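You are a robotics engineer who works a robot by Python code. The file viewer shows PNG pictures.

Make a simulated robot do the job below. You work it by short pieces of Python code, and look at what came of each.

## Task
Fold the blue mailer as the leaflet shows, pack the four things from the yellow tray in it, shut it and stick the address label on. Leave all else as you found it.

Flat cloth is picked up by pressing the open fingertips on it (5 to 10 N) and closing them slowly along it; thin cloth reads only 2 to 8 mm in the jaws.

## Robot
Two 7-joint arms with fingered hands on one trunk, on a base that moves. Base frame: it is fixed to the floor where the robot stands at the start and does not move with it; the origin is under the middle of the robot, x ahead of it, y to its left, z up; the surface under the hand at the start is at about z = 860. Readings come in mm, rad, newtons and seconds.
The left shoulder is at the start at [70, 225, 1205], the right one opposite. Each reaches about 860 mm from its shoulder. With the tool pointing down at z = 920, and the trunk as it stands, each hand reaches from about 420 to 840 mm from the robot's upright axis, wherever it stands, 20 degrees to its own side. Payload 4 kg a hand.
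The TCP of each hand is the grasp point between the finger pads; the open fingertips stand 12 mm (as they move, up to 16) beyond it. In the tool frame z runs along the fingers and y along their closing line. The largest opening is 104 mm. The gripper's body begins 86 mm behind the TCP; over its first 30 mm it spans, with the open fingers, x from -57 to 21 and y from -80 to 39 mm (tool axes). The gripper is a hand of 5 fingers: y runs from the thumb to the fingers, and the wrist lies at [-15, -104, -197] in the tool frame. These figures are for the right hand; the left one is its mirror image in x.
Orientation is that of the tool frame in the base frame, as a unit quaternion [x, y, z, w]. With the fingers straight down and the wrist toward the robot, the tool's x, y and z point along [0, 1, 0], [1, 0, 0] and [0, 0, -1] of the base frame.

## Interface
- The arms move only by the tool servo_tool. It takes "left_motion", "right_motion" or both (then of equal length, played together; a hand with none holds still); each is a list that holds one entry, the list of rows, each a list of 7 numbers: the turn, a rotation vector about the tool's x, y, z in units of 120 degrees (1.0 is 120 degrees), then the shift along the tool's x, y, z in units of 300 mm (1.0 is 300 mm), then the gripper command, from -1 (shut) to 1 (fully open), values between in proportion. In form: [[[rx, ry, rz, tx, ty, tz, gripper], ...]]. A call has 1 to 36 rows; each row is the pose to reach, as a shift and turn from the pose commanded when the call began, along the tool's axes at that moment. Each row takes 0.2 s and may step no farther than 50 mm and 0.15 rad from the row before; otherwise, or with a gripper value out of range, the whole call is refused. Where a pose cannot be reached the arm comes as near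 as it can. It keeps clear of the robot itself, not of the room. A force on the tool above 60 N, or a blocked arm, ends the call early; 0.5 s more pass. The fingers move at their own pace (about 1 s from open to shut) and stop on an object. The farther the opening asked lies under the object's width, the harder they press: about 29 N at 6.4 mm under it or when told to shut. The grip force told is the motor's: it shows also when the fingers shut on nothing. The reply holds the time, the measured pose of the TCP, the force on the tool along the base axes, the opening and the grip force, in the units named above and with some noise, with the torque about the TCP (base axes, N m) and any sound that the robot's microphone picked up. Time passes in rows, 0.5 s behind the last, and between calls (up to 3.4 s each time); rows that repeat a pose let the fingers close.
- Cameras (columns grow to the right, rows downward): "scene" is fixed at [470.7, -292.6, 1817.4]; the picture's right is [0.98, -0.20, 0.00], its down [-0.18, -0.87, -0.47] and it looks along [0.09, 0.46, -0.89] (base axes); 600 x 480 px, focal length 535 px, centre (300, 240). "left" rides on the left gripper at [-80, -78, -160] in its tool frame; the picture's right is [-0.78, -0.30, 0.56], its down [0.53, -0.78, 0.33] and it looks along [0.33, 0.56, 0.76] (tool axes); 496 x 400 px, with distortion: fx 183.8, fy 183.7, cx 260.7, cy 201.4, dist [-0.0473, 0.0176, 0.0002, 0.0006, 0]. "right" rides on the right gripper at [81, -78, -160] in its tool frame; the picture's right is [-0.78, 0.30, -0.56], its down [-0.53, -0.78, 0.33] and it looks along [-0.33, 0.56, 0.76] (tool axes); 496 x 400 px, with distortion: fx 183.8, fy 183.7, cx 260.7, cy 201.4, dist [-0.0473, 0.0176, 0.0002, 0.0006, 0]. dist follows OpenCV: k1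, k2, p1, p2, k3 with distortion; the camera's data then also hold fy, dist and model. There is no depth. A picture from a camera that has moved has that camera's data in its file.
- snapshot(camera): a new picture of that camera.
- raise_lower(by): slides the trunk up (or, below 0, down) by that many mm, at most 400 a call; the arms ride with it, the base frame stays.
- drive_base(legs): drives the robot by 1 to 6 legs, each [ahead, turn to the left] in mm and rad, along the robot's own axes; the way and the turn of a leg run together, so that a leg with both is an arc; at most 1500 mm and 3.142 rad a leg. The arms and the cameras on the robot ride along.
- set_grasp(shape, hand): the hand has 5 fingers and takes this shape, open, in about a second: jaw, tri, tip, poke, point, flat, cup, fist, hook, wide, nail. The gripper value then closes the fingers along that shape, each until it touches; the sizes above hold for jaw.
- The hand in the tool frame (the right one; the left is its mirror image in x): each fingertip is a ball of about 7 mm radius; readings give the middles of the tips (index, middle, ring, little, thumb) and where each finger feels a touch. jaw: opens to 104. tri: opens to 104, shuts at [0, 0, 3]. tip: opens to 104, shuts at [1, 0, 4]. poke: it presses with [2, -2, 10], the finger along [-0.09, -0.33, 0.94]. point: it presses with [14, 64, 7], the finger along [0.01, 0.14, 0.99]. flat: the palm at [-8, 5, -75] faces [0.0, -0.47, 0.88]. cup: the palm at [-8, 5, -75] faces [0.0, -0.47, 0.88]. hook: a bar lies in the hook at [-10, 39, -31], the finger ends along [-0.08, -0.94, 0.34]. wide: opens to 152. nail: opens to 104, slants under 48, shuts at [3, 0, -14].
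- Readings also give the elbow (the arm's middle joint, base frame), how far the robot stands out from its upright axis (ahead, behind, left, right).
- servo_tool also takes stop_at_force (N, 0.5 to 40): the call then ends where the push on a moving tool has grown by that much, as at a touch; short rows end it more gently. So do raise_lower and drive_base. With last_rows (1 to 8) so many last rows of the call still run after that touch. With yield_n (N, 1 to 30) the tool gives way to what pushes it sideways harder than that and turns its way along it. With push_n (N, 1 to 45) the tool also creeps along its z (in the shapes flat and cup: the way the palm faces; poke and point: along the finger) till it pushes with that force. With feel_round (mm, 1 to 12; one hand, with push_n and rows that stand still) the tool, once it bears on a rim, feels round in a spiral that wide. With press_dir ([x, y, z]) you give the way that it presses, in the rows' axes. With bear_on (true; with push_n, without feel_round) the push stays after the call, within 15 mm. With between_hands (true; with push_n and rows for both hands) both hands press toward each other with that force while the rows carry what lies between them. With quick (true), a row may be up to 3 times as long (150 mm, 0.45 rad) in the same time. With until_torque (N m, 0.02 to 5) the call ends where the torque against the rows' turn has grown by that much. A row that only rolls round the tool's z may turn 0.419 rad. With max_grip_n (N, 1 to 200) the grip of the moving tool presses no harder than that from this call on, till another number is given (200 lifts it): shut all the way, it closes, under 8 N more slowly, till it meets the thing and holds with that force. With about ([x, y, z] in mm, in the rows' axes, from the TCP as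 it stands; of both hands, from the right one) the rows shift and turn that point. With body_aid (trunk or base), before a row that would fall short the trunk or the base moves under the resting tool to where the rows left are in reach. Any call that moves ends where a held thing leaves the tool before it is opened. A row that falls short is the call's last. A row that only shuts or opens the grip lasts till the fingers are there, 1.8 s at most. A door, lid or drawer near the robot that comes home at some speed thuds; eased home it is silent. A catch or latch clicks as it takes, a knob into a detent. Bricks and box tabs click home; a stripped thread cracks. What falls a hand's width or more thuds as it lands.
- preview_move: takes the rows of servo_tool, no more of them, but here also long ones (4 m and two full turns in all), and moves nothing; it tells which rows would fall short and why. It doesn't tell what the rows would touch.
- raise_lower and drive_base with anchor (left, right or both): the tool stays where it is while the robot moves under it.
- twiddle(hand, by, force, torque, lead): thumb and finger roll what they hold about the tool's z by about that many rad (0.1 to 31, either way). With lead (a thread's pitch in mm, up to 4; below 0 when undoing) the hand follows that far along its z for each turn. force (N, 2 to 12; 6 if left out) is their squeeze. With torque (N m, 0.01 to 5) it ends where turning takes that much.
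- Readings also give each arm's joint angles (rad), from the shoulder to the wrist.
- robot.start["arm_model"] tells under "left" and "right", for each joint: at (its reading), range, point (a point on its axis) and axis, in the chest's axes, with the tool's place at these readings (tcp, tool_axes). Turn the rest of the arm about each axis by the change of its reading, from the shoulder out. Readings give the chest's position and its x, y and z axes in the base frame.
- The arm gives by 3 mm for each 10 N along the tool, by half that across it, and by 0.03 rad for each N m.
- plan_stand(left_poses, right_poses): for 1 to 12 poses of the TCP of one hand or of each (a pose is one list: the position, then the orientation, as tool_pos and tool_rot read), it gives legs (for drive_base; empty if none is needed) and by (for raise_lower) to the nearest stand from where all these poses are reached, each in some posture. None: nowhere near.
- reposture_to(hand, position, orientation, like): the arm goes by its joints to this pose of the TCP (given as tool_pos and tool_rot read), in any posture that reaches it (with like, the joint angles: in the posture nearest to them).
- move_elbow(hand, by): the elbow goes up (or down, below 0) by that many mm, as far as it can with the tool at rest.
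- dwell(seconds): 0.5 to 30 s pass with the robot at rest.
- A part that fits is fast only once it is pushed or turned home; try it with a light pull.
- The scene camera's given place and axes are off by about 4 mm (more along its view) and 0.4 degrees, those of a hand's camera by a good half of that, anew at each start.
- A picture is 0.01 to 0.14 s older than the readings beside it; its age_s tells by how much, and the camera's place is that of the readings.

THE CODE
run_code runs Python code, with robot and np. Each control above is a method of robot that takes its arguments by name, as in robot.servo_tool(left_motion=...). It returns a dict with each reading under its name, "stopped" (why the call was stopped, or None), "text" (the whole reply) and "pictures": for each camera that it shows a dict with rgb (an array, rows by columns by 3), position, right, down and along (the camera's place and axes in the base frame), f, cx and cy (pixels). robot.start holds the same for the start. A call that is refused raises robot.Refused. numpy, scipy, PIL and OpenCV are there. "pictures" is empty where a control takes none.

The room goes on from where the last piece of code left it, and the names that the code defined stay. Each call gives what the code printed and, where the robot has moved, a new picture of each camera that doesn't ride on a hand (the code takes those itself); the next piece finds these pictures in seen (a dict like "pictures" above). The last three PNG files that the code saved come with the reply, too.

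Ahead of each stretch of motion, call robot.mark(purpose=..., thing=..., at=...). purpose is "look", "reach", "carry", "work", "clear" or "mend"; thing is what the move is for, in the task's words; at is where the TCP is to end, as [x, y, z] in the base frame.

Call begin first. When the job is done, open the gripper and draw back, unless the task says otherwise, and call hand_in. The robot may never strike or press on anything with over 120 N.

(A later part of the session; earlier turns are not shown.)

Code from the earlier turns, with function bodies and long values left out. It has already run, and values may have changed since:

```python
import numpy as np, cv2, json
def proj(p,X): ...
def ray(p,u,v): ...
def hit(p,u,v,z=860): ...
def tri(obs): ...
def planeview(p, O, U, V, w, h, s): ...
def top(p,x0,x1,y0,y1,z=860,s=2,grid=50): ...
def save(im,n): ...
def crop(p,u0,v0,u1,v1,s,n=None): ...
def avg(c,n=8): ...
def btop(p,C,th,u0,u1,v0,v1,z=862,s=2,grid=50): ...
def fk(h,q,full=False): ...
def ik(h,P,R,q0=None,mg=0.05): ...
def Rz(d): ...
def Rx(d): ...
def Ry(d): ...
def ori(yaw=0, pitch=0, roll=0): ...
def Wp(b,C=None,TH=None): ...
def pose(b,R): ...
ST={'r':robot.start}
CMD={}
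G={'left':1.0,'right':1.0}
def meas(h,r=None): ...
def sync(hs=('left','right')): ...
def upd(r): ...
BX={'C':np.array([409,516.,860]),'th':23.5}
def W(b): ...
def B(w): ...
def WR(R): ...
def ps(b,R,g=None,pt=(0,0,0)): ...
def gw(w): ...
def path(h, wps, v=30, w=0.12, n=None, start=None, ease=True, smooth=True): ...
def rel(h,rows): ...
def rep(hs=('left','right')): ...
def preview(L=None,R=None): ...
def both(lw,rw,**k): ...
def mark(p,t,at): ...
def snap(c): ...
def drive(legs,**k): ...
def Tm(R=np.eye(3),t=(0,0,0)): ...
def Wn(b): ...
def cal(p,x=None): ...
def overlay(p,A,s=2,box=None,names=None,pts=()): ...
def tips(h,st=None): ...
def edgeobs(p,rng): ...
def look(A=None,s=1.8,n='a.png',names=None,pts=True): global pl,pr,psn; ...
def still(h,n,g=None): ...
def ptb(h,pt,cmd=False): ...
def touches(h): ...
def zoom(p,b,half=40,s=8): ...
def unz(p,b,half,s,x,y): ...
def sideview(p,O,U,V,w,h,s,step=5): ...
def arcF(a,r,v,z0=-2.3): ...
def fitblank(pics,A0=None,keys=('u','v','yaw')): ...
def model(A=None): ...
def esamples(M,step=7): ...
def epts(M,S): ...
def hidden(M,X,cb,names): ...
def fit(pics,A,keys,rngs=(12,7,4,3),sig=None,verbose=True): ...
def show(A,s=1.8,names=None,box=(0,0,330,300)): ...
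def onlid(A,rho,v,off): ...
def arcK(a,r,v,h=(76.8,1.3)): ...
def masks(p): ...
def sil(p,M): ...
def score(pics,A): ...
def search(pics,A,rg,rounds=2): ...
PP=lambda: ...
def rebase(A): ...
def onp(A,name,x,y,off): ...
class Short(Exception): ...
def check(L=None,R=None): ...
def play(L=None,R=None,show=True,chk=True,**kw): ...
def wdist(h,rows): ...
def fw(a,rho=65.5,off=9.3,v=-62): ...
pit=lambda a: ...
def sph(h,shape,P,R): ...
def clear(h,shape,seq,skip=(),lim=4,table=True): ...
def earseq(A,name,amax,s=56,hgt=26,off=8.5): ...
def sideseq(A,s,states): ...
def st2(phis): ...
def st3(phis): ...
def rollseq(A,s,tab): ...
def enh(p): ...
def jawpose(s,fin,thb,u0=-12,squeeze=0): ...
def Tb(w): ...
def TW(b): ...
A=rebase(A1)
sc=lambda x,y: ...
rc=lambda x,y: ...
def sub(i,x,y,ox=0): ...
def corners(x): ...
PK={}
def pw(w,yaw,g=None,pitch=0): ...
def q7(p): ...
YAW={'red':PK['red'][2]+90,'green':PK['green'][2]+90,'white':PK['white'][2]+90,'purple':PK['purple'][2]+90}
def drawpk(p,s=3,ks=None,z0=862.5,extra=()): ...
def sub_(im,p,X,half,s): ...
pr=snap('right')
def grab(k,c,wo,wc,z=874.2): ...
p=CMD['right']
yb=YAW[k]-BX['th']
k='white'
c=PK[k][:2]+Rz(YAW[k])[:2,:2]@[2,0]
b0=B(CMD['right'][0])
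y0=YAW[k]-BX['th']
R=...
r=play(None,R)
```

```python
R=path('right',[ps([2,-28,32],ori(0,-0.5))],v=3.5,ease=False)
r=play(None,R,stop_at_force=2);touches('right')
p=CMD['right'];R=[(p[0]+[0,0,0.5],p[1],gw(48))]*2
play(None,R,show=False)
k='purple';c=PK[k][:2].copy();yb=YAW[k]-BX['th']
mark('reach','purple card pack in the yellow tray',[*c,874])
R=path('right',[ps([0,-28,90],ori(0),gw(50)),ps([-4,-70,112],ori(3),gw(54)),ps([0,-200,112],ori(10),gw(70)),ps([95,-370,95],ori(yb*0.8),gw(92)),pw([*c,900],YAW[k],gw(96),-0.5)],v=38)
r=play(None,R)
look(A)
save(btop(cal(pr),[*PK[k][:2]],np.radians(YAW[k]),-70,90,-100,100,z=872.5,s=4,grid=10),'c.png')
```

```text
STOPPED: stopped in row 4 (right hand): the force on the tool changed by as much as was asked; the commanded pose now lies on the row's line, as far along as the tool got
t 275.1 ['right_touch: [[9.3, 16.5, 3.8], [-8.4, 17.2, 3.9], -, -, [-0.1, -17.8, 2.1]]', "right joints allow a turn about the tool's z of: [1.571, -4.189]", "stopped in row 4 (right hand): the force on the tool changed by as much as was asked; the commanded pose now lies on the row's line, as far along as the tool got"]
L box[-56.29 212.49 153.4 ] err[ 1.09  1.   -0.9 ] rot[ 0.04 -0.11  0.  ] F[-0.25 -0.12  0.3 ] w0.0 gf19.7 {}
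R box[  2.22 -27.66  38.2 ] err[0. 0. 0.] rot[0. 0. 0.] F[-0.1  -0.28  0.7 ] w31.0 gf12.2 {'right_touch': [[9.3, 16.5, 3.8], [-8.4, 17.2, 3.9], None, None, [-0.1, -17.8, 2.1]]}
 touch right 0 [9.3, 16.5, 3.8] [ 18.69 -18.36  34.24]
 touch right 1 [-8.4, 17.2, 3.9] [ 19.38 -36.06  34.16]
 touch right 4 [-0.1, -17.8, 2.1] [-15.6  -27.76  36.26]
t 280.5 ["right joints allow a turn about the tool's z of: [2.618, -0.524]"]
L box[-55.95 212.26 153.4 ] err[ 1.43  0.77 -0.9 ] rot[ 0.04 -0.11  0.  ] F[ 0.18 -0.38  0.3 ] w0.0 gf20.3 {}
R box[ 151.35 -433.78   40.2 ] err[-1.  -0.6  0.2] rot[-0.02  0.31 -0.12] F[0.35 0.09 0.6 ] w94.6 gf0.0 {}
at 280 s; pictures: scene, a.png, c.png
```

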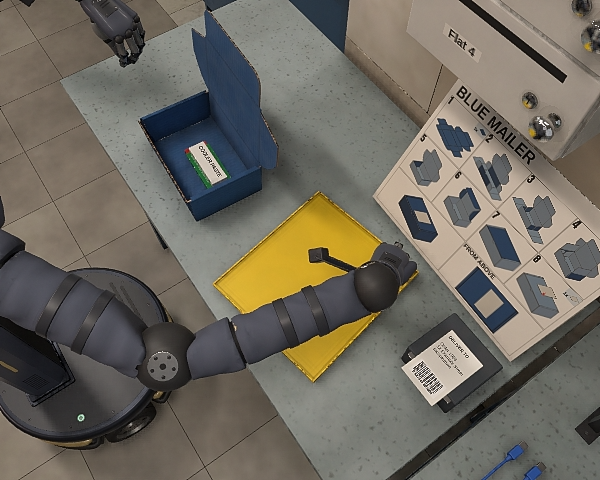

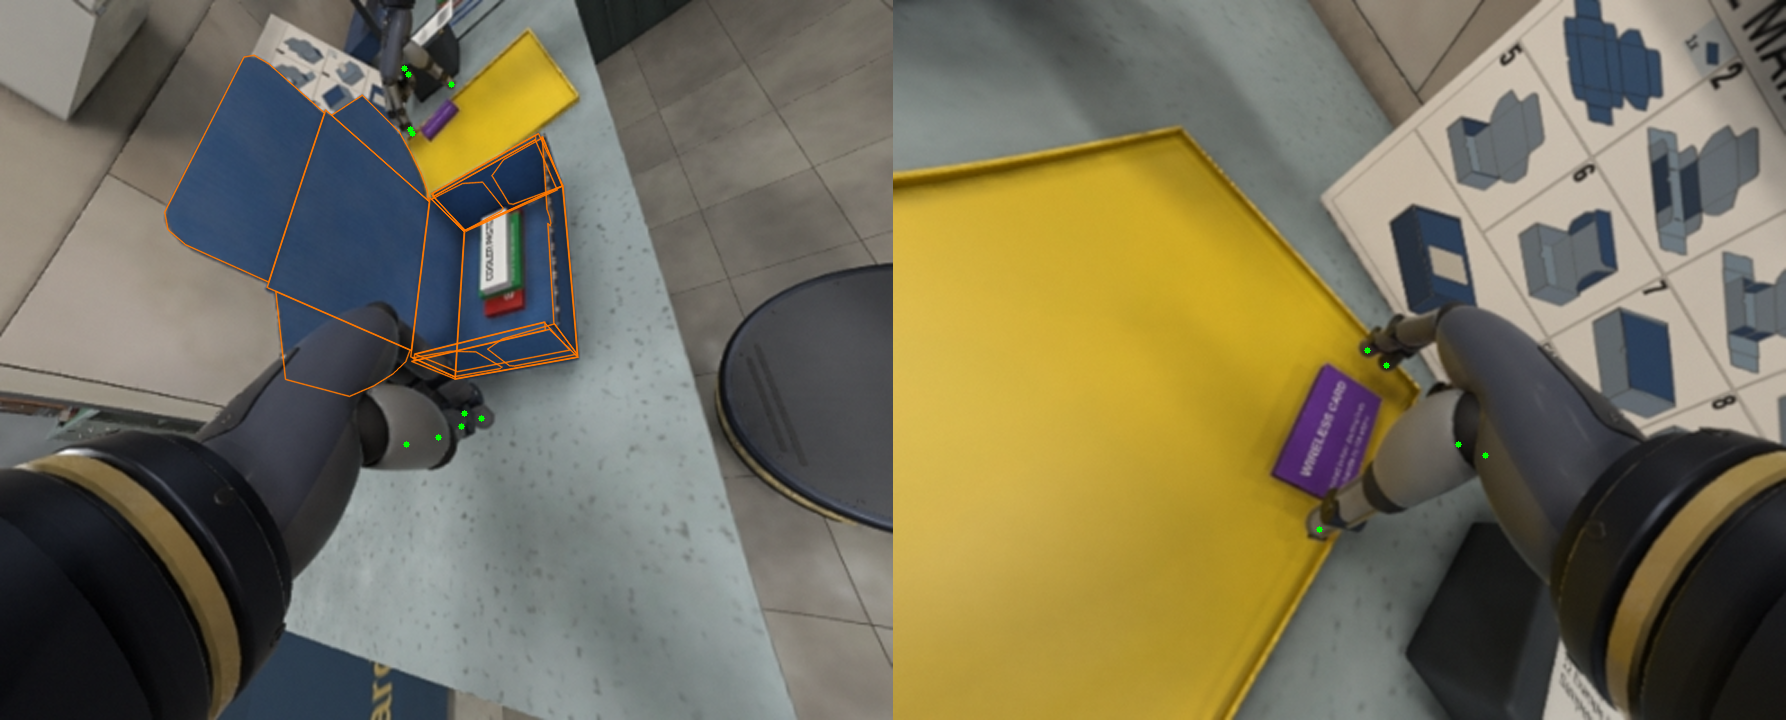

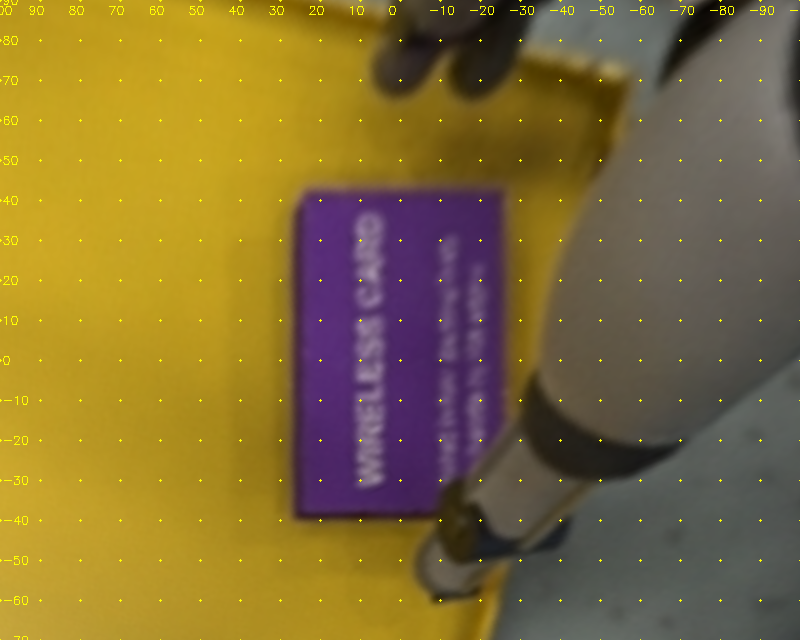

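```python
k='purple';c=PK[k][:2]+Rz(YAW[k])[:2,:2]@[1.5,0.5]
r=grab(k,c,95,66,z=873.8);print(r['right_fingertips'])
assert 72<r['right_gripper_width']<81
b0=B(CMD['right'][0]);y0=YAW[k]-BX['th']
mark('carry','purple card pack into the mailer',W([0,75,14]))
R=path('right',[ps(b0+[0,0,24],ori(y0,-0.5)),ps([95,-385,80],ori(y0*0.8)),ps([-8,-235,114],ori(y0*0.3)),ps([-8,35,114],ori(0)),ps([-4,74,96],ori(0)),ps([-3,74,50],ori(0,-0.5))],v=32)
print(wdist('right',R)[-3:])
# where the right camera and wrist will be against the parked left hand
P,Rm,_=R[-1];print(B(P+Rm@[81,-78,-160]),B(R[-5][0]+R[-5][1]@[81,-78,-160]),B(CMD['left'][0]),B(CMD['left'][0]+CMD['left'][1]@[-80,-78,-160]))
```

```text
None [697.4  73.3 875.1]
 touch right 1 [-12.3, 56.2, 12.1] [ 207.23 -414.7     2.65]
t 283.4 ['left_mean force: [-0.12, 0.17, -0.14]', 'right_mean force: [-0.03, 0.0, 2.88]', 'right_touch: [[8.9, 39.6, 4.0], [-10.0, 42.4, 7.0], -, -, [-0.7, -40.2, 3.8]]', "right joints allow a turn about the tool's z of: [2.443, -0.349]"]
L box[-56.39 212.52 153.5 ] err[ 0.99  1.03 -0.8 ] rot[ 0.04 -0.11  0.  ] F[-0.76 -0.37  0.5 ] w0.0 gf19.6 {}
R box[ 153.79 -432.83   16.  ] err[ 0.39 -0.83  2.2 ] rot[-0.29 -0.08 -0.01] F[-0.17 -0.79  1.6 ] w79.6 gf11.8 {'right_touch': [[8.9, 39.6, 4.0], [-10.0, 42.4, 7.0], None, None, [-0.7, -40.2, 3.8]]}
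 touch right 0 [8.9, 39.6, 4.0] [ 183.72 -405.43   11.84]
 touch right 1 [-10.0, 42.4, 7.0] [ 195.54 -420.45    8.86]
 touch right 4 [-0.7, -40.2, 3.8] [ 119.25 -453.44   12.35]
[[8.5, 44.3, 4.0], [-8.2, 44.1, 4.1], [-25.3, -6.7, -63.0], [-36.0, -6.8, -68.4], [-0.2, -44.6, 4.2]]
[394. 402. 406.]
[-79.6  155.   210.67] [-86.2  101.46 272.06] [-57.38 211.49 154.3 ] [-161.62  248.24  315.13]
at 283 s; pictures: scene
```

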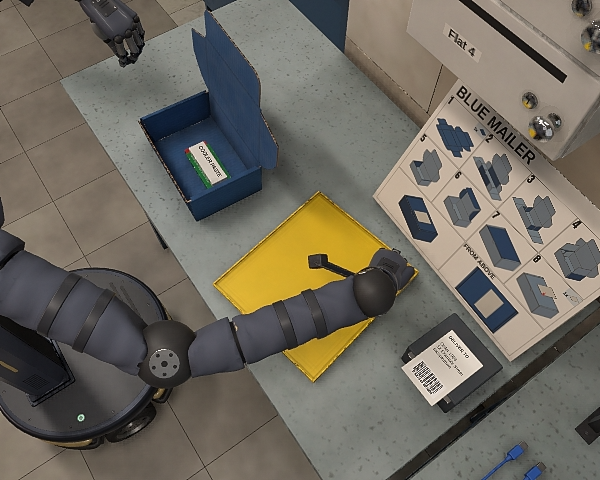

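```python
def Ra(h,psi,p): return ori(psi,0,-(90-p)) if h=='left' else ori(-psi,0,90-p)
mark('carry','purple card pack into the mailer',W([0,75,14]))
r=upd(robot.set_grasp(shape='tri',hand='left'));G['left']=1.0
print(r['left_fingertips'],B(meas('left')[0]))
Rr=path('right',[ps(b0+[0,0,24],ori(y0,-0.5)),ps([95,-385,80],ori(y0*0.8)),ps([-8,-235,114],ori(y0*0.3)),ps([-8,35,114],ori(0)),ps([-5,74,96],ori(0)),ps([-4,74,62],ori(0,-0.5))],v=32)
Ll=path('left',[ps([10,250,175],ori(-35,0,-40),gw(70)),ps([86,235,195],Ra('left',0,25),gw(40))],v=30,w=0.13)
print(len(Rr),len(Ll),wdist('left',Ll))
r=play(Ll,Rr);touches('right');print(r['left_joint angles'],r['left_elbow'])
look(A)
```

```text
[[-9.1, 56.0, 3.5], [10.7, 53.4, 5.8], [24.6, -9.6, -51.6], [35.2, -9.3, -57.8], [-0.1, -55.1, 3.6]] [-56.45 212.65 153.6 ]
22 14 [376. 391. 409. 427. 444. 460. 474. 481. 481. 479. 476. 471. 466. 465.]
t 289.2 ['right_touch: [[8.3, 40.8, 4.2], [-9.5, 40.1, 4.0], -, -, [0.5, -40.1, 3.8]]', "left joints allow a turn about the tool's z of: [1.92, -2.443]", "right joints allow a turn about the tool's z of: [1.571, -4.189]"]
L box[ 87.4  234.62 194.1 ] err[ 1.4  -0.38 -0.9 ] rot[ 0.17  0.03 -0.  ] F[-0.77 -1.    0.6 ] w38.4 gf0.0 {}
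R box[-3.6  74.13 61.4 ] err[ 0.4   0.13 -0.6 ] rot[-0.02  0.08  0.  ] F[-0.43  0.89 -0.4 ] w78.4 gf12.0 {'right_touch': [[8.3, 40.8, 4.2], [-9.5, 40.1, 4.0], None, None, [0.5, -40.1, 3.8]]}
 touch right 0 [8.3, 40.8, 4.2] [37.17 82.44 56.87]
 touch right 1 [-9.5, 40.1, 4.0] [36.47 64.64 57.05]
 touch right 4 [0.5, -40.1, 3.8] [-43.73  74.64  57.94]
[0.639, 0.731, -0.4, 1.646, 1.599, -0.93, 0.618] [-31.8, 796.6, 1016.4]
at 289 s; pictures: scene, a.png
```

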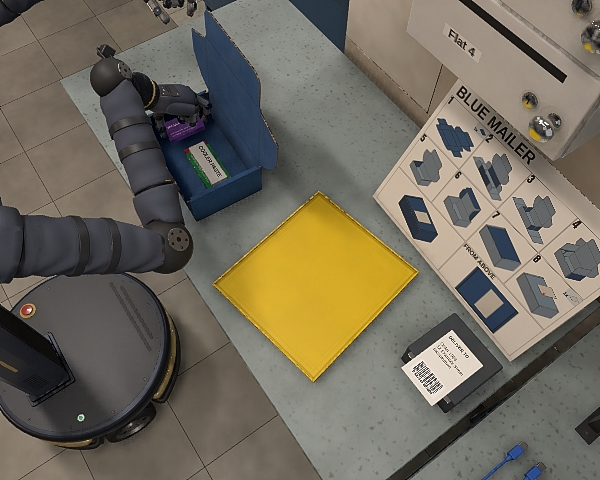

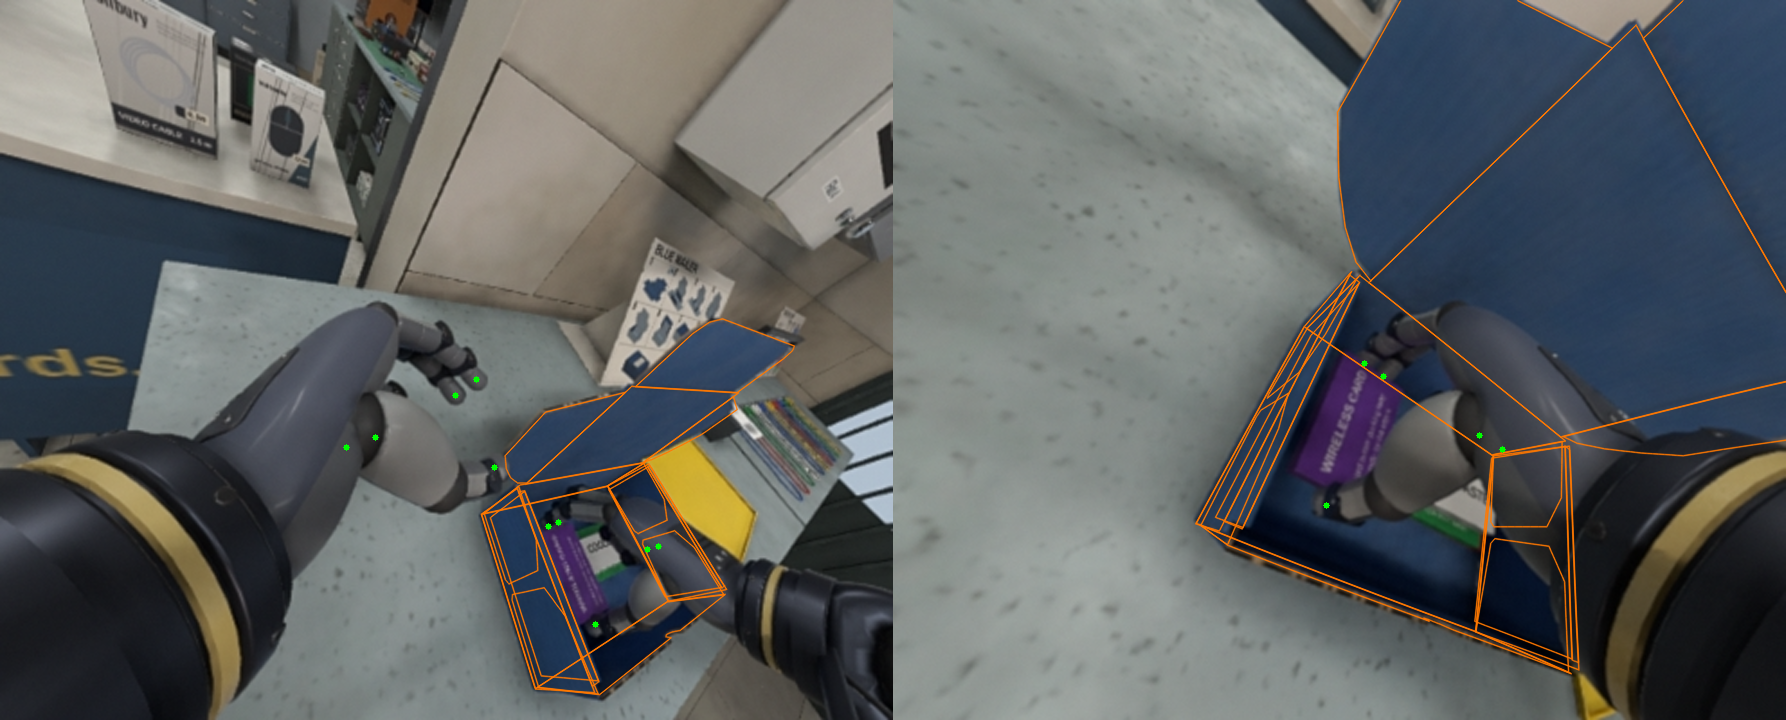

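```python
R=path('right',[ps([-2,75,24],ori(0,-0.5))],v=14)
play(None,R,show=False)
R=path('right',[ps([-2,75,13.5],ori(0,-0.5))],v=3.5,ease=False)
r=play(None,R,stop_at_force=2.5);touches('right')
assert B(meas('right')[0])[2]<18
p=CMD['right'];R=[(p[0]+[0,0,0.7],p[1],gw(92))]*2
mark('clear','purple card pack',W([-4,60,115]))
R+=path('right',[ps([-2,75,50],ori(0),gw(92)),ps([-6,60,120],ori(0),gw(88))],v=25,start=R[-1])
r=play(None,R)
look(A)
A1=fit(PP(),A,['u','v','yaw','K','lid','F','SL','SR','DL','DR','T'],rngs=(7,4,3))
show(A1,box=(80,0,330,250))
```

```text
STOPPED: stopped in row 3 (right hand): the force on the tool changed by as much as was asked; the commanded pose now lies on the row's line, as far along as the tool got
t 292.0 ['right_touch: [[8.2, 38.9, 4.0], [-9.1, 39.2, 5.5], -, -, [-0.2, -39.6, 4.2]]', "right joints allow a turn about the tool's z of: [1.745, -4.014]", "stopped in row 3 (right hand): the force on the tool changed by as much as was asked; the commanded pose now lies on the row's line, as far along as the tool got"]
L box[ 87.24 234.46 194.1 ] err[ 1.24 -0.54 -0.9 ] rot[ 0.17  0.03 -0.  ] F[ 0.62 -0.64  0.5 ] w38.4 gf0.1 {}
R box[-1.13 74.22 15.  ] err[0. 0. 0.] rot[0. 0. 0.] F[0.35 0.09 0.6 ] w77.4 gf11.5 {'right_touch': [[8.2, 38.9, 4.0], [-9.1, 39.2, 5.5], None, None, [-0.2, -39.6, 4.2]]}
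 touch right 0 [8.2, 38.9, 4.0] [37.74 82.42 10.72]
 touch right 1 [-9.1, 39.2, 5.5] [38.03 65.12  9.22]
 touch right 4 [-0.2, -39.6, 4.2] [-40.76  74.02  11.09]
t 294.9 ["right joints allow a turn about the tool's z of: [1.571, -4.189]"]
L box[ 87.37 234.53 194.1 ] err[ 1.37 -0.47 -0.9 ] rot[ 0.17  0.03 -0.  ] F[ 0.22 -0.29  0.9 ] w38.4 gf0.0 {}
R box[ -7.26  58.46 121.  ] err[-1.26 -1.54  1.  ] rot[ 0.09 -0.07  0.  ] F[0.58 0.75 0.1 ] w86.6 gf0.0 {}
{'u': (-0.2, 0.3), 'v': (2.3, 0.2), 'yaw': (0.0, 0.1), 'K': (84.8, 0.5), 'lid': (0.5, 0.7), 'F': (89.4, 0.6), 'SL': (90.7, 0.3), 'SR': (86.0, 0.3), 'DL': (1.5, 0.6), 'DR': (-0.8, 1.2), 'T': (0.1, 0.7)} n 858 med 0.49
at 295 s; pictures: scene, a.png, b.png
```

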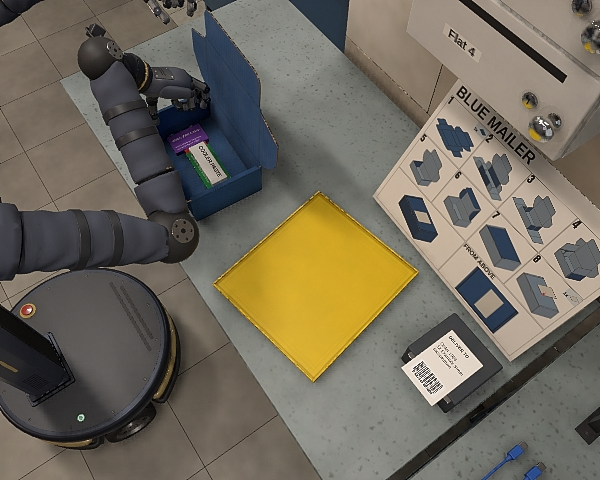

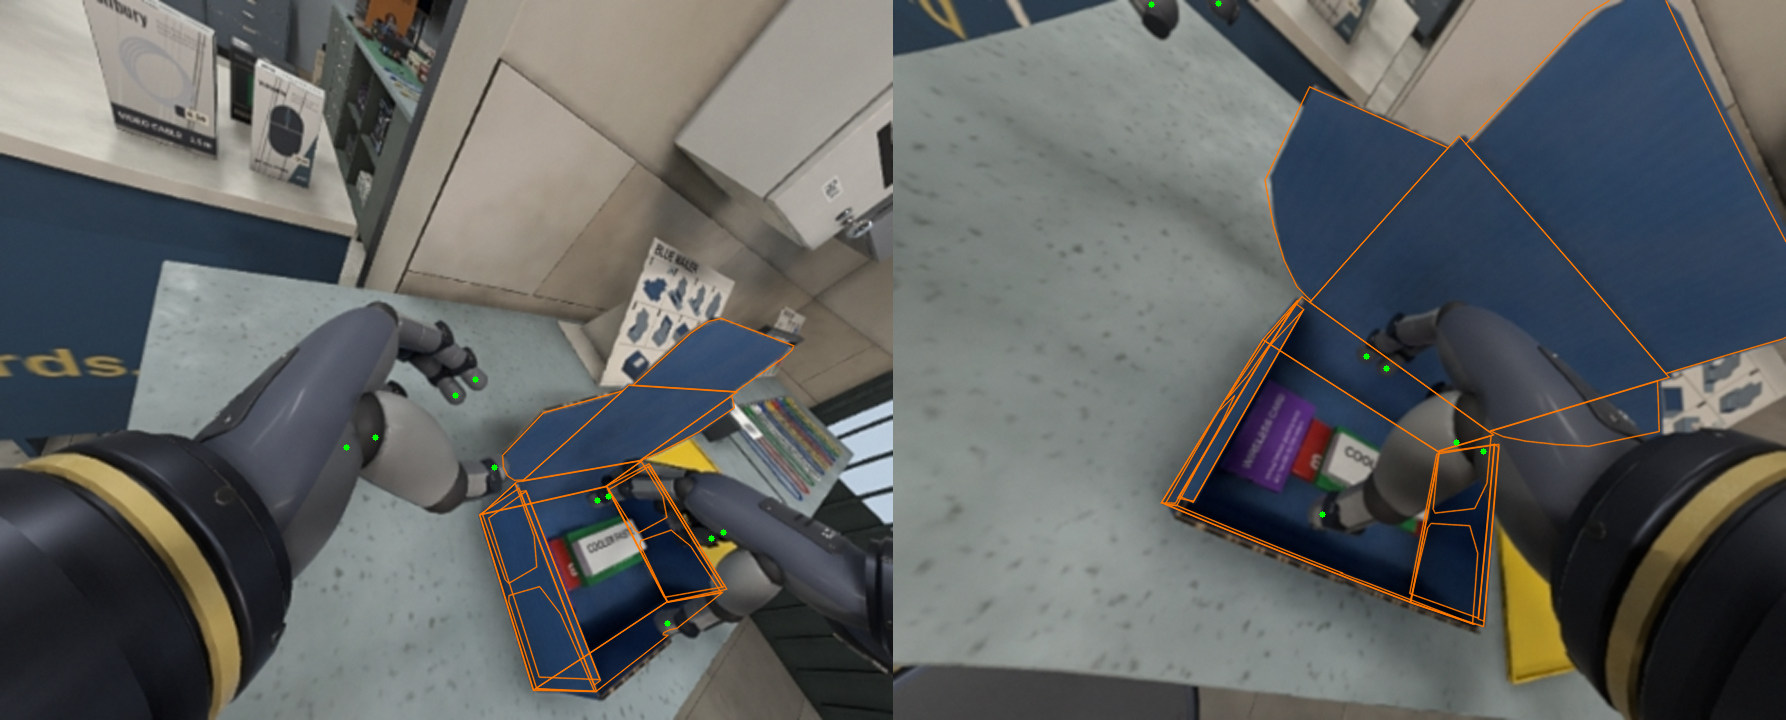

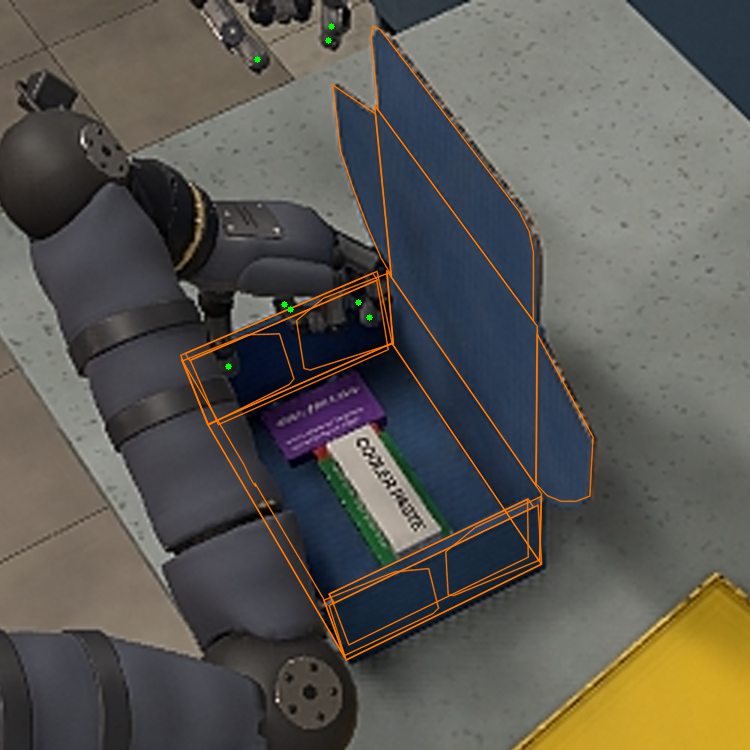

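```python
A1['v']=1.2;A1['K']=85.5;A1['lid']=-0.3;A1['F']=87;A1['SL']=89;A1['SR']=88
A=rebase(A1);print({k:round(v,1) for k,v in A.items()})
TP=(0,0,3.5)
def tuckpose(AA,lead,g,s=45,v=-10):
    p=onp(AA,'T',0,s,0);p[1]=v
    return ps(p,ori(0,AA['K']+AA['lid']+AA['T']-90+lead),g,TP)
ths=[0,10,20,35,50,65,80,92];lam=[0,4,7,8,8,8,8,8];lead=[15,18,18,15,10,3,-5,-10]
seqA=[tuckpose(dict(A,T=t,lid=A['lid']+l),ld,gw(0)) for t,l,ld in zip(ths,lam,lead)]
for p in seqA: print(B(p[0]).round(1),B(p[0]+p[1]@[-15,-104,-197]).round())
print(wdist('right',seqA))
p0=tuckpose(A,15,gw(30));b=B(p0[0])
mark('reach','tuck flap of the mailer lid',p0[0])
R=path('right',[ps([10,20,250],ori(0,5),gw(55)),ps([35,0,322],ori(0,10),gw(34)),ps([b[0]+3,-10,326],ori(0,10),gw(30)),p0],v=32)
print(check(None,R+path('right',seqA,start=R[-1])))
r=play(None,R)
look(A)
```

```text
{'pv': -157.3, 'K': 85.5, 'lid': -0.3, 'u': 0, 'v': 0, 'yaw': 0, 'DR': -0.8, 'T': 0.1, 'F': 87, 'FL': 88, 'FR': 88, 'KR': 90, 'KL': 88, 'SL': 89, 'PL': 90, 'IL': 90, 'SR': 88, 'PR': 90, 'IR': 90, 'DL': 1.5}
[ 98.5 -10.  275.5] [-39. -25. 451.]
[ 76.1 -10.  275.2] [-106.  -25.  403.]
[ 57.8 -10.  271.9] [-149.  -25.  355.]
[ 43.9 -10.  264.9] [-176.  -25.  300.]
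[ 35.3 -10.  256. ] [-187.  -25.  252.]
[ 29.4 -10.  245.3] [-191.  -25.  210.]
[ 26.4 -10.  233.5] [-188.  -25.  172.]
[ 26.2 -10.  223.7] [-179.  -25.  137.]
[422. 352. 311. 292. 294. 308. 329. 355.]
True
t 297.8 ["right joints allow a turn about the tool's z of: [2.269, -3.491]"]
L box[ 87.49 233.13 194.4 ] err[ 1.3  -0.66 -0.6 ] rot[0.1  0.17 0.07] F[ 0.54  0.02 -0.5 ] w38.4 gf0.1 {}
R box[ 97.72 -10.31 275.4 ] err[-0.71 -0.31 -0.08] rot[0.22 0.26 0.04] F[-0.07 -0.19  0.5 ] w27.0 gf0.1 {}
at 298 s; pictures: scene, a.png
```

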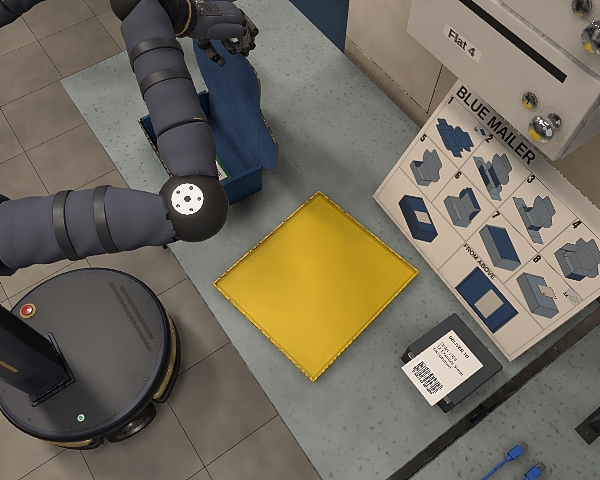

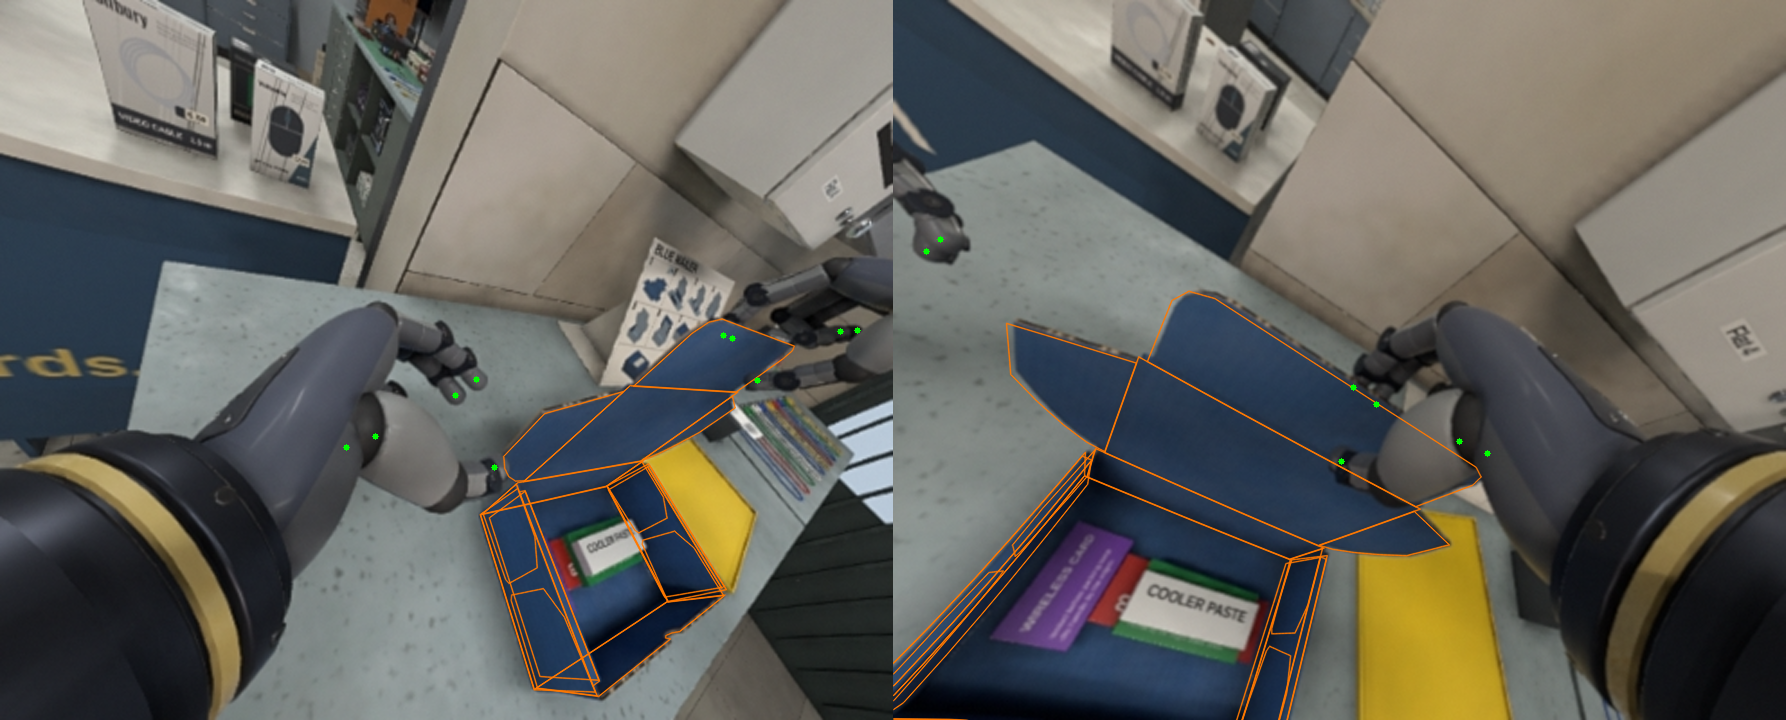

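```python
mark('work','fold the tuck flap',seqA[-1][0])
r=play(None,[(p0[0],p0[1],-1)]*3,max_grip_n=28);touches('right');print(r['right_fingertips'])
R=path('right',seqA[1:4],v=10,w=0.09)
r=play(None,R);touches('right');print(r['right_fingertips'],r['right_torque'])
look()
A1=search(PP(),dict(A,T=35,lid=8),dict(T=(20,2),lid=(12,1),u=(8,1)))
A1=fit(PP(),A1,['u','yaw','K','lid','T'],rngs=(5,3))
show(A1,box=(80,0,330,250))
```

```text
t 299.7 ['left_mean force: [0.16, 0.04, 0.04]', 'right_mean force: [-0.01, -0.07, 0.42]', 'right_touch: [[9.7, -0.4, 4.2], [-7.9, -0.3, 2.4], -, -, [-0.6, -3.1, 4.0]]', "right joints allow a turn about the tool's z of: [2.269, -3.491]"]
L box[ 87.62 233.19 194.1 ] err[ 1.43 -0.6  -0.9 ] rot[ 0.17  0.03 -0.  ] F[-0.38  0.13 -0.2 ] w38.4 gf0.1 {}
R box[ 97.82 -10.02 275.  ] err[-0.61 -0.02 -0.48] rot[0.28 0.36 0.05] F[ 0.16  0.47 -0.8 ] w0.0 gf27.2 {'right_touch': [[9.7, -0.4, 4.2], [-7.9, -0.3, 2.4], None, None, [-0.6, -3.1, 4.0]]}
 touch right 0 [9.7, -0.4, 4.2] [ 98.15  -0.3  270.86]
 touch right 1 [-7.9, -0.3, 2.4] [ 97.94 -17.91 272.53]
 touch right 4 [-0.6, -3.1, 4.0] [ 95.46 -10.59 270.52]
[[10.0, 3.9, 5.3], [-8.2, 3.9, 2.8], [-25.8, -7.0, -60.9], [-35.8, -8.5, -66.8], [-0.2, -6.9, 2.4]]
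t 302.2 ['right_touch: [[9.5, 5.5, -18.7], [-7.8, 0.2, 1.4], -, -, [0.2, -4.5, 3.5]]', "right joints allow a turn about the tool's z of: [1.222, -1.92]"]
L box[ 87.56 233.32 194.2 ] err[ 1.37 -0.47 -0.8 ] rot[ 0.17  0.03 -0.  ] F[-0.66  0.55 -0.6 ] w38.4 gf0.0 {}
R box[ 42.2   -8.85 265.4 ] err[-1.65  1.15  0.46] rot[0.58 0.38 0.05] F[ 0.38  0.18 -1.4 ] w0.0 gf28.0 {'right_touch': [[9.5, 5.5, -18.7], [-7.8, 0.2, 1.4], None, None, [0.2, -4.5, 3.5]]}
 touch right 0 [9.5, 5.5, -18.7] [ 30.64   0.52 281.17]
 touch right 1 [-7.8, 0.2, 1.4] [ 43.47 -16.64 264.67]
 touch right 4 [0.2, -4.5, 3.5] [ 42.25  -8.62 259.7 ]
[[10.1, 4.2, 4.3], [-7.9, 5.1, 3.7], [-25.4, -4.1, -66.2], [-37.2, -5.1, -70.6], [1.2, -8.0, 0.9]] [0.0, 0.3, -0.01]
search {'T': 34.0, 'lid': 10.5, 'u': 9.5}
{'u': (1.5, 0.3), 'yaw': (3.3, 0.2), 'K': (72.9, 0.5), 'lid': (28.1, 0.6), 'T': (19.9, 0.8)} n 590 med 0.95
at 302 s; pictures: scene, a.png, b.png
```

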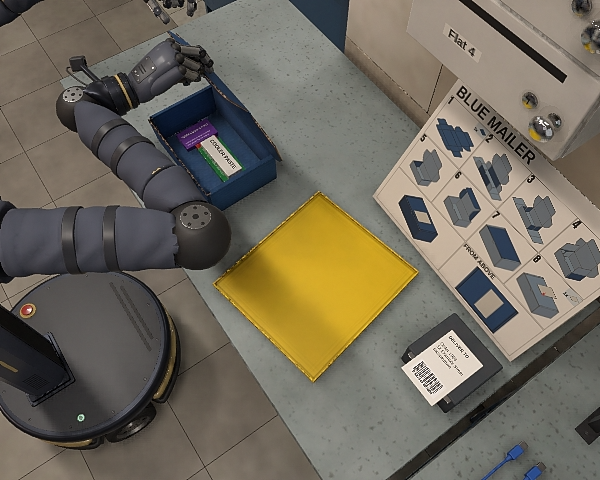

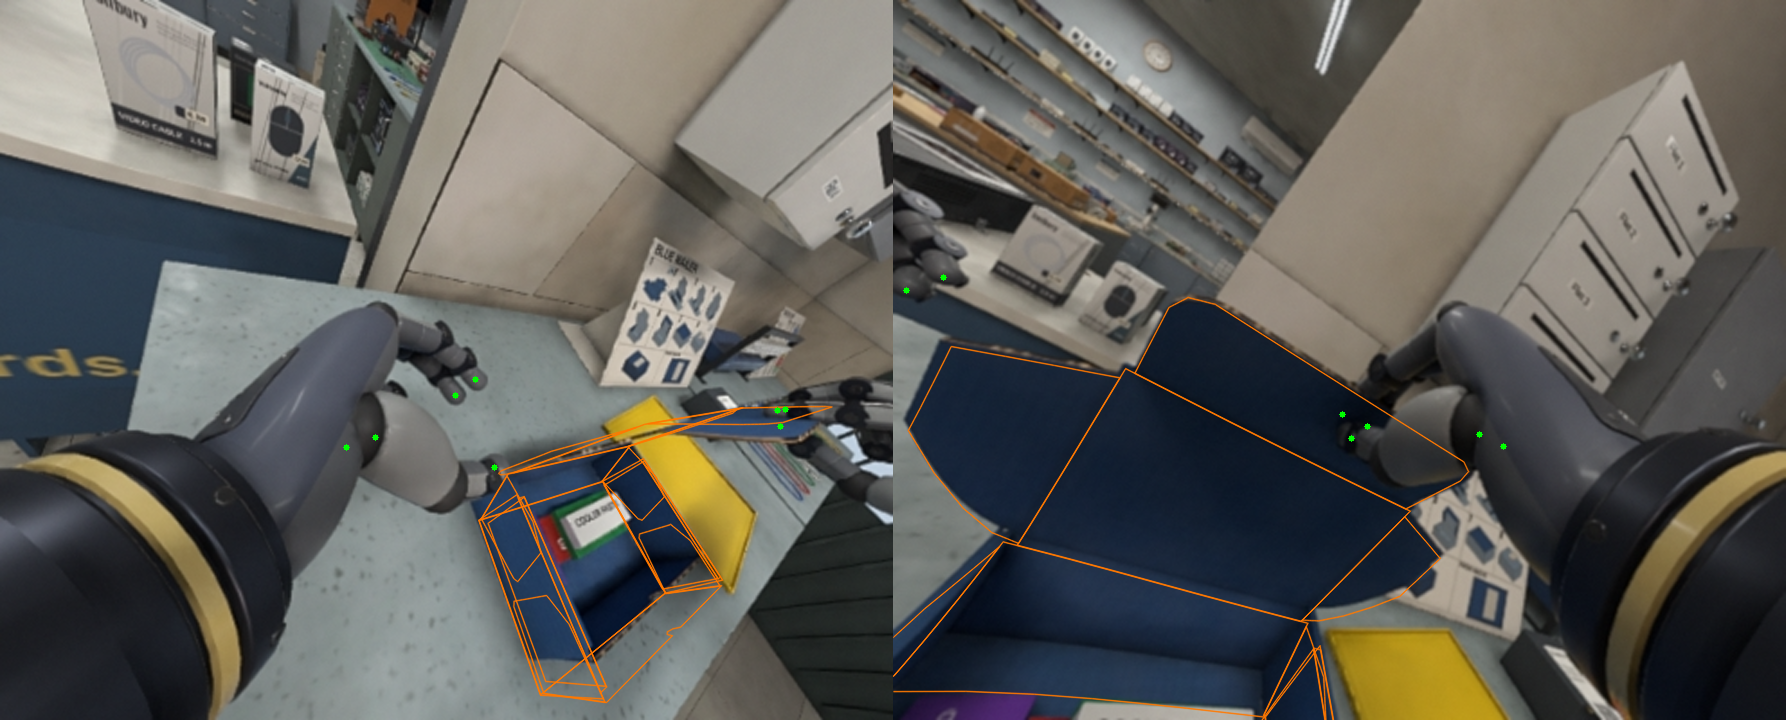

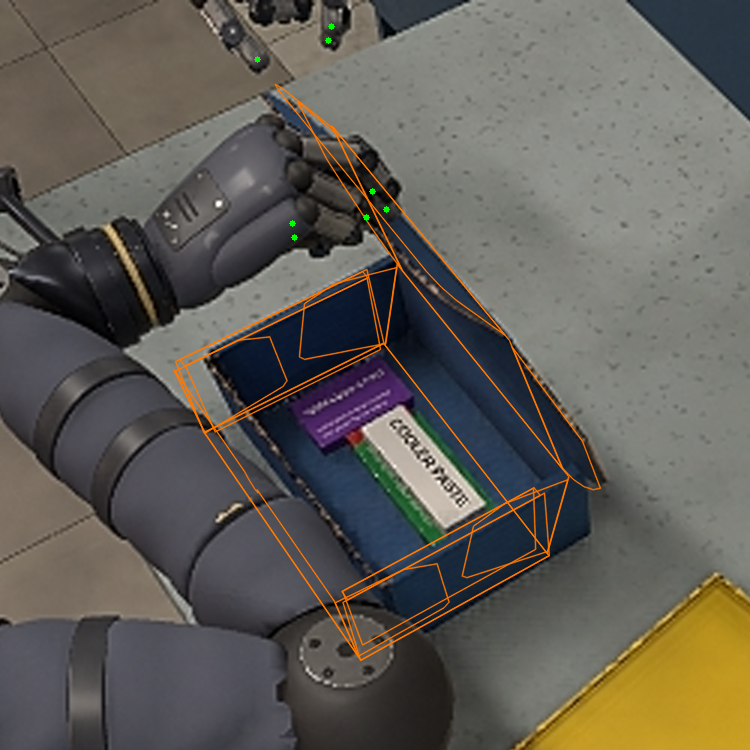

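```python
A1=search(PP(),dict(A,T=22,lid=20,u=28,yaw=4,v=0,tilt=0),dict(u=(10,1),yaw=(4,1),v=(8,1),lid=(12,1),T=(16,2)))
A1=fit(PP(),A1,['u','v','yaw','K','lid','T','tilt'],rngs=(7,5,3))
show(A1,box=(80,0,330,250))
print(B(meas('right')[0]+meas('right')[1]@TP),onp(A1,'T',0,45,0))
```

```text
search {'u': 26.0, 'yaw': 5.0, 'v': 0.5, 'lid': 20.0, 'T': 16.0}
{'u': (30.5, 0.2), 'v': (0.8, 0.2), 'yaw': (5.2, 0.1), 'K': (93.4, 0.3), 'lid': (9.0, 0.4), 'T': (21.5, 0.4), 'tilt': (0.4, 0.0)} n 846 med 0.55
[ 44.98  -8.82 263.28] [ 43.29   2.11 263.18]
at 302 s; pictures: a.png, b.png
```

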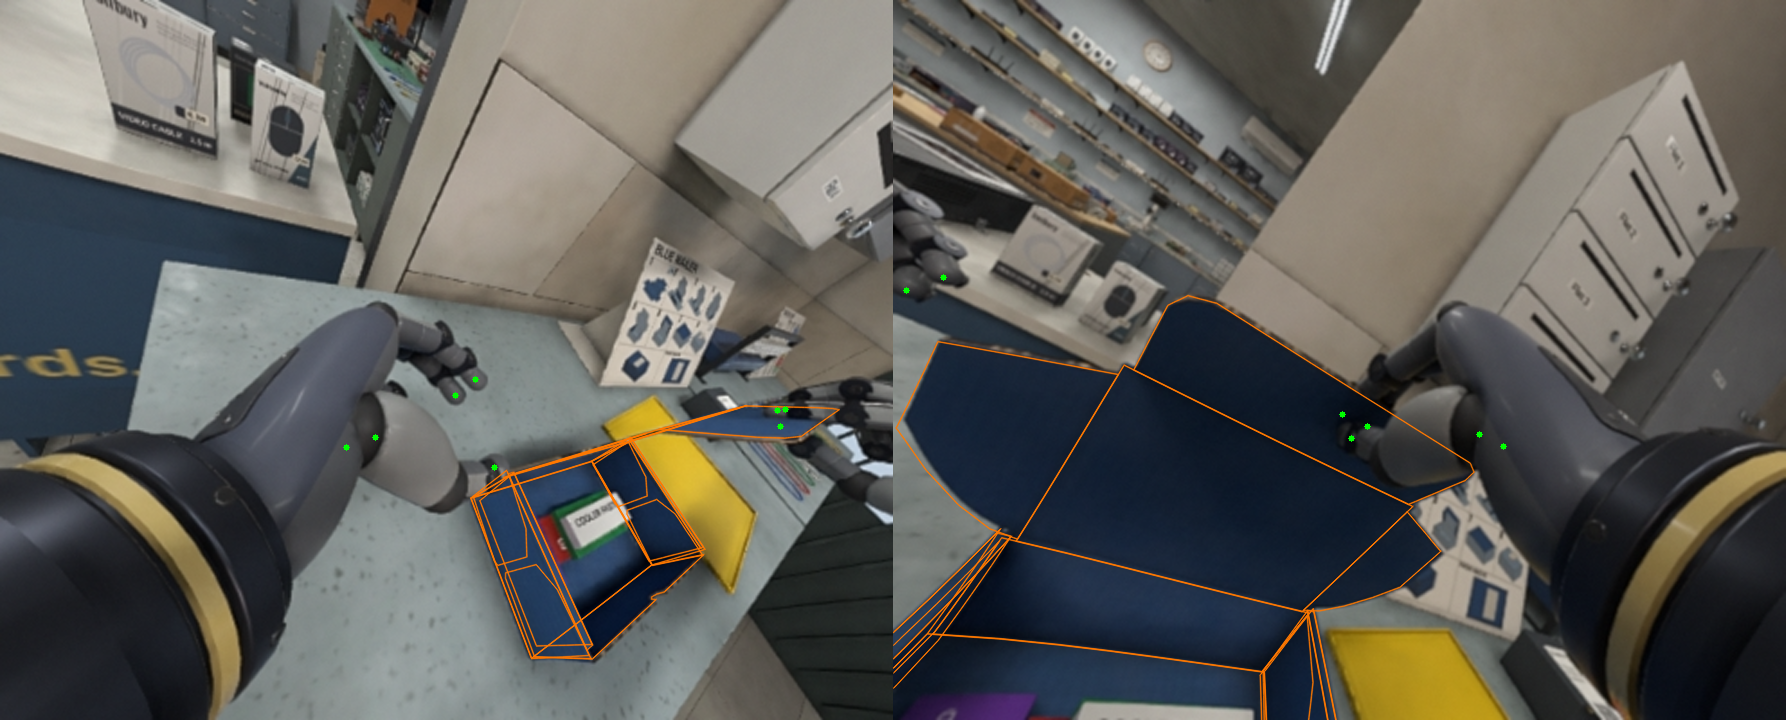

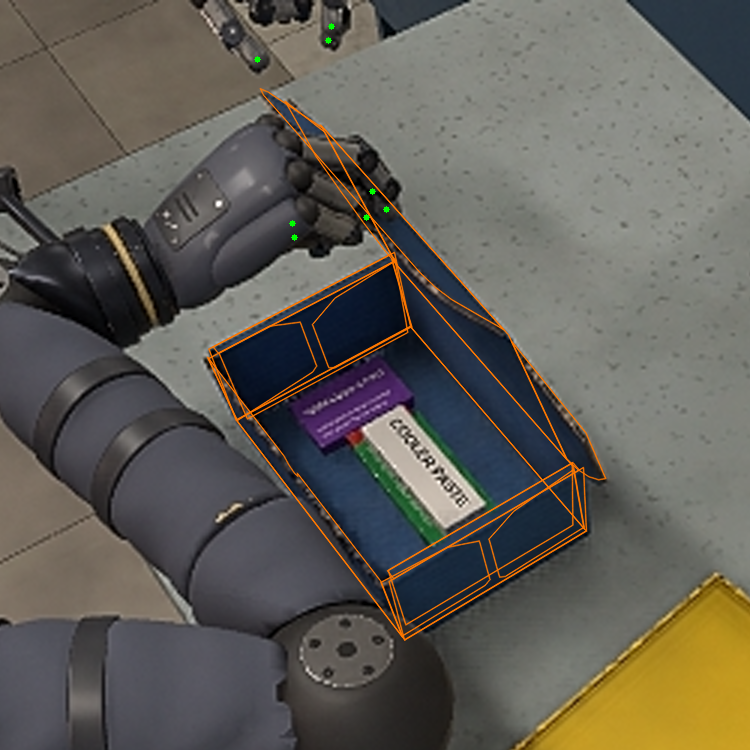

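```python
A1['tilt']=0;A=rebase(A1);print(BX,{k:round(v,1) for k,v in A.items()})
pin=B(meas('right')[0]+meas('right')[1]@TP);off=pin-onp(A,'T',0,45,0);print(pin,off)
def tk2(th,lam,pitch,dz=-1.5):
    K=min(93.4,90+0.3*lam);AA=dict(A,K=K,lid=90+lam-K,T=th)
    p=onp(AA,'T',0,45,0)+off+[0,0,dz];return ps(p,ori(-5.2,pitch),-1,TP)
seq=[tk2(33,10,50),tk2(46,6,55),tk2(60,3,64),tk2(76,2,75),tk2(92,2,84)]
for p in seq: print(B(p[0]+p[1]@TP).round(1))
R=path('right',seq[:2],v=4,w=0.06,ease=False)
r=play(None,R,stop_at_force=18);touches('right');print(r['right_fingertips'],r['right_torque'])
look()
A1=search(PP(),dict(A,T=44,lid=5,K=91),dict(u=(20,1),yaw=(4,1),lid=(14,1),T=(20,2)))
A1=fit(PP(),A1,['u','v','yaw','K','lid','T'],rngs=(7,5,3))
show(A1,box=(80,0,330,250))
```

```text
{'C': array([439.28, 442.81, 860.  ]), 'th': 24.44762282012133} {'pv': -187.8, 'K': 93.4, 'lid': 9.0, 'u': 0, 'v': 0, 'yaw': 0, 'DR': -0.8, 'T': 21.5, 'F': 87, 'FL': 88, 'FR': 88, 'KR': 90, 'KL': 88, 'SL': 89, 'PL': 90, 'IL': 90, 'SR': 88, 'PR': 90, 'IR': 90, 'DL': 1.5, 'tilt': 0}
[ 13.56 -10.86 263.28] [ -1.3  -10.86   1.63]
[ 14.8 -10.9 258.6]
[ 22.  -10.9 254.9]
[ 26.4 -10.9 248.3]
[ 25.4 -10.9 237.3]
[ 24.6 -10.9 224.8]
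t 303.5 ['right_touch: [[9.6, 0.0, 2.7], [-8.8, 1.5, 2.6], -, -, [1.3, -3.5, 3.5]]', "right joints allow a turn about the tool's z of: [1.222, -1.92]"]
L box[ 77.43 226.34 194.3 ] err[ 0.74 -0.66 -0.7 ] rot[ 0.17  0.03 -0.  ] F[0.07 0.41 0.2 ] w38.4 gf0.1 {}
R box[ 16.84  -9.87 260.6 ] err[-2.27  0.73  3.67] rot[-0.03  0.51  0.05] F[-2.68 -1.31  4.8 ] w0.0 gf27.9 {'right_touch': [[9.6, 0.0, 2.7], [-8.8, 1.5, 2.6], None, None, [1.3, -3.5, 3.5]]}
 touch right 0 [9.6, 0.0, 2.7] [ 19.85  -0.48 259.11]
 touch right 1 [-8.8, 1.5, 2.6] [ 19.08 -18.88 260.29]
 touch right 4 [1.3, -3.5, 3.5] [ 17.81  -8.61 255.73]
[[10.3, 4.5, 3.5], [-7.9, 5.1, 3.7], [-25.4, -4.1, -66.2], [-37.2, -5.1, -70.6], [-0.3, -6.1, 1.8]] [0.05, 0.17, 0.01]
search {'u': -1.5, 'yaw': -2.0, 'lid': 10.0, 'T': 28.0}
{'u': (6.5, 0.3), 'v': (0.1, 0.2), 'yaw': (-1.3, 0.1), 'K': (89.7, 0.3), 'lid': (14.6, 0.5), 'T': (23.4, 0.5)} n 934 med 0.8
at 304 s; pictures: scene, a.png, b.png
```

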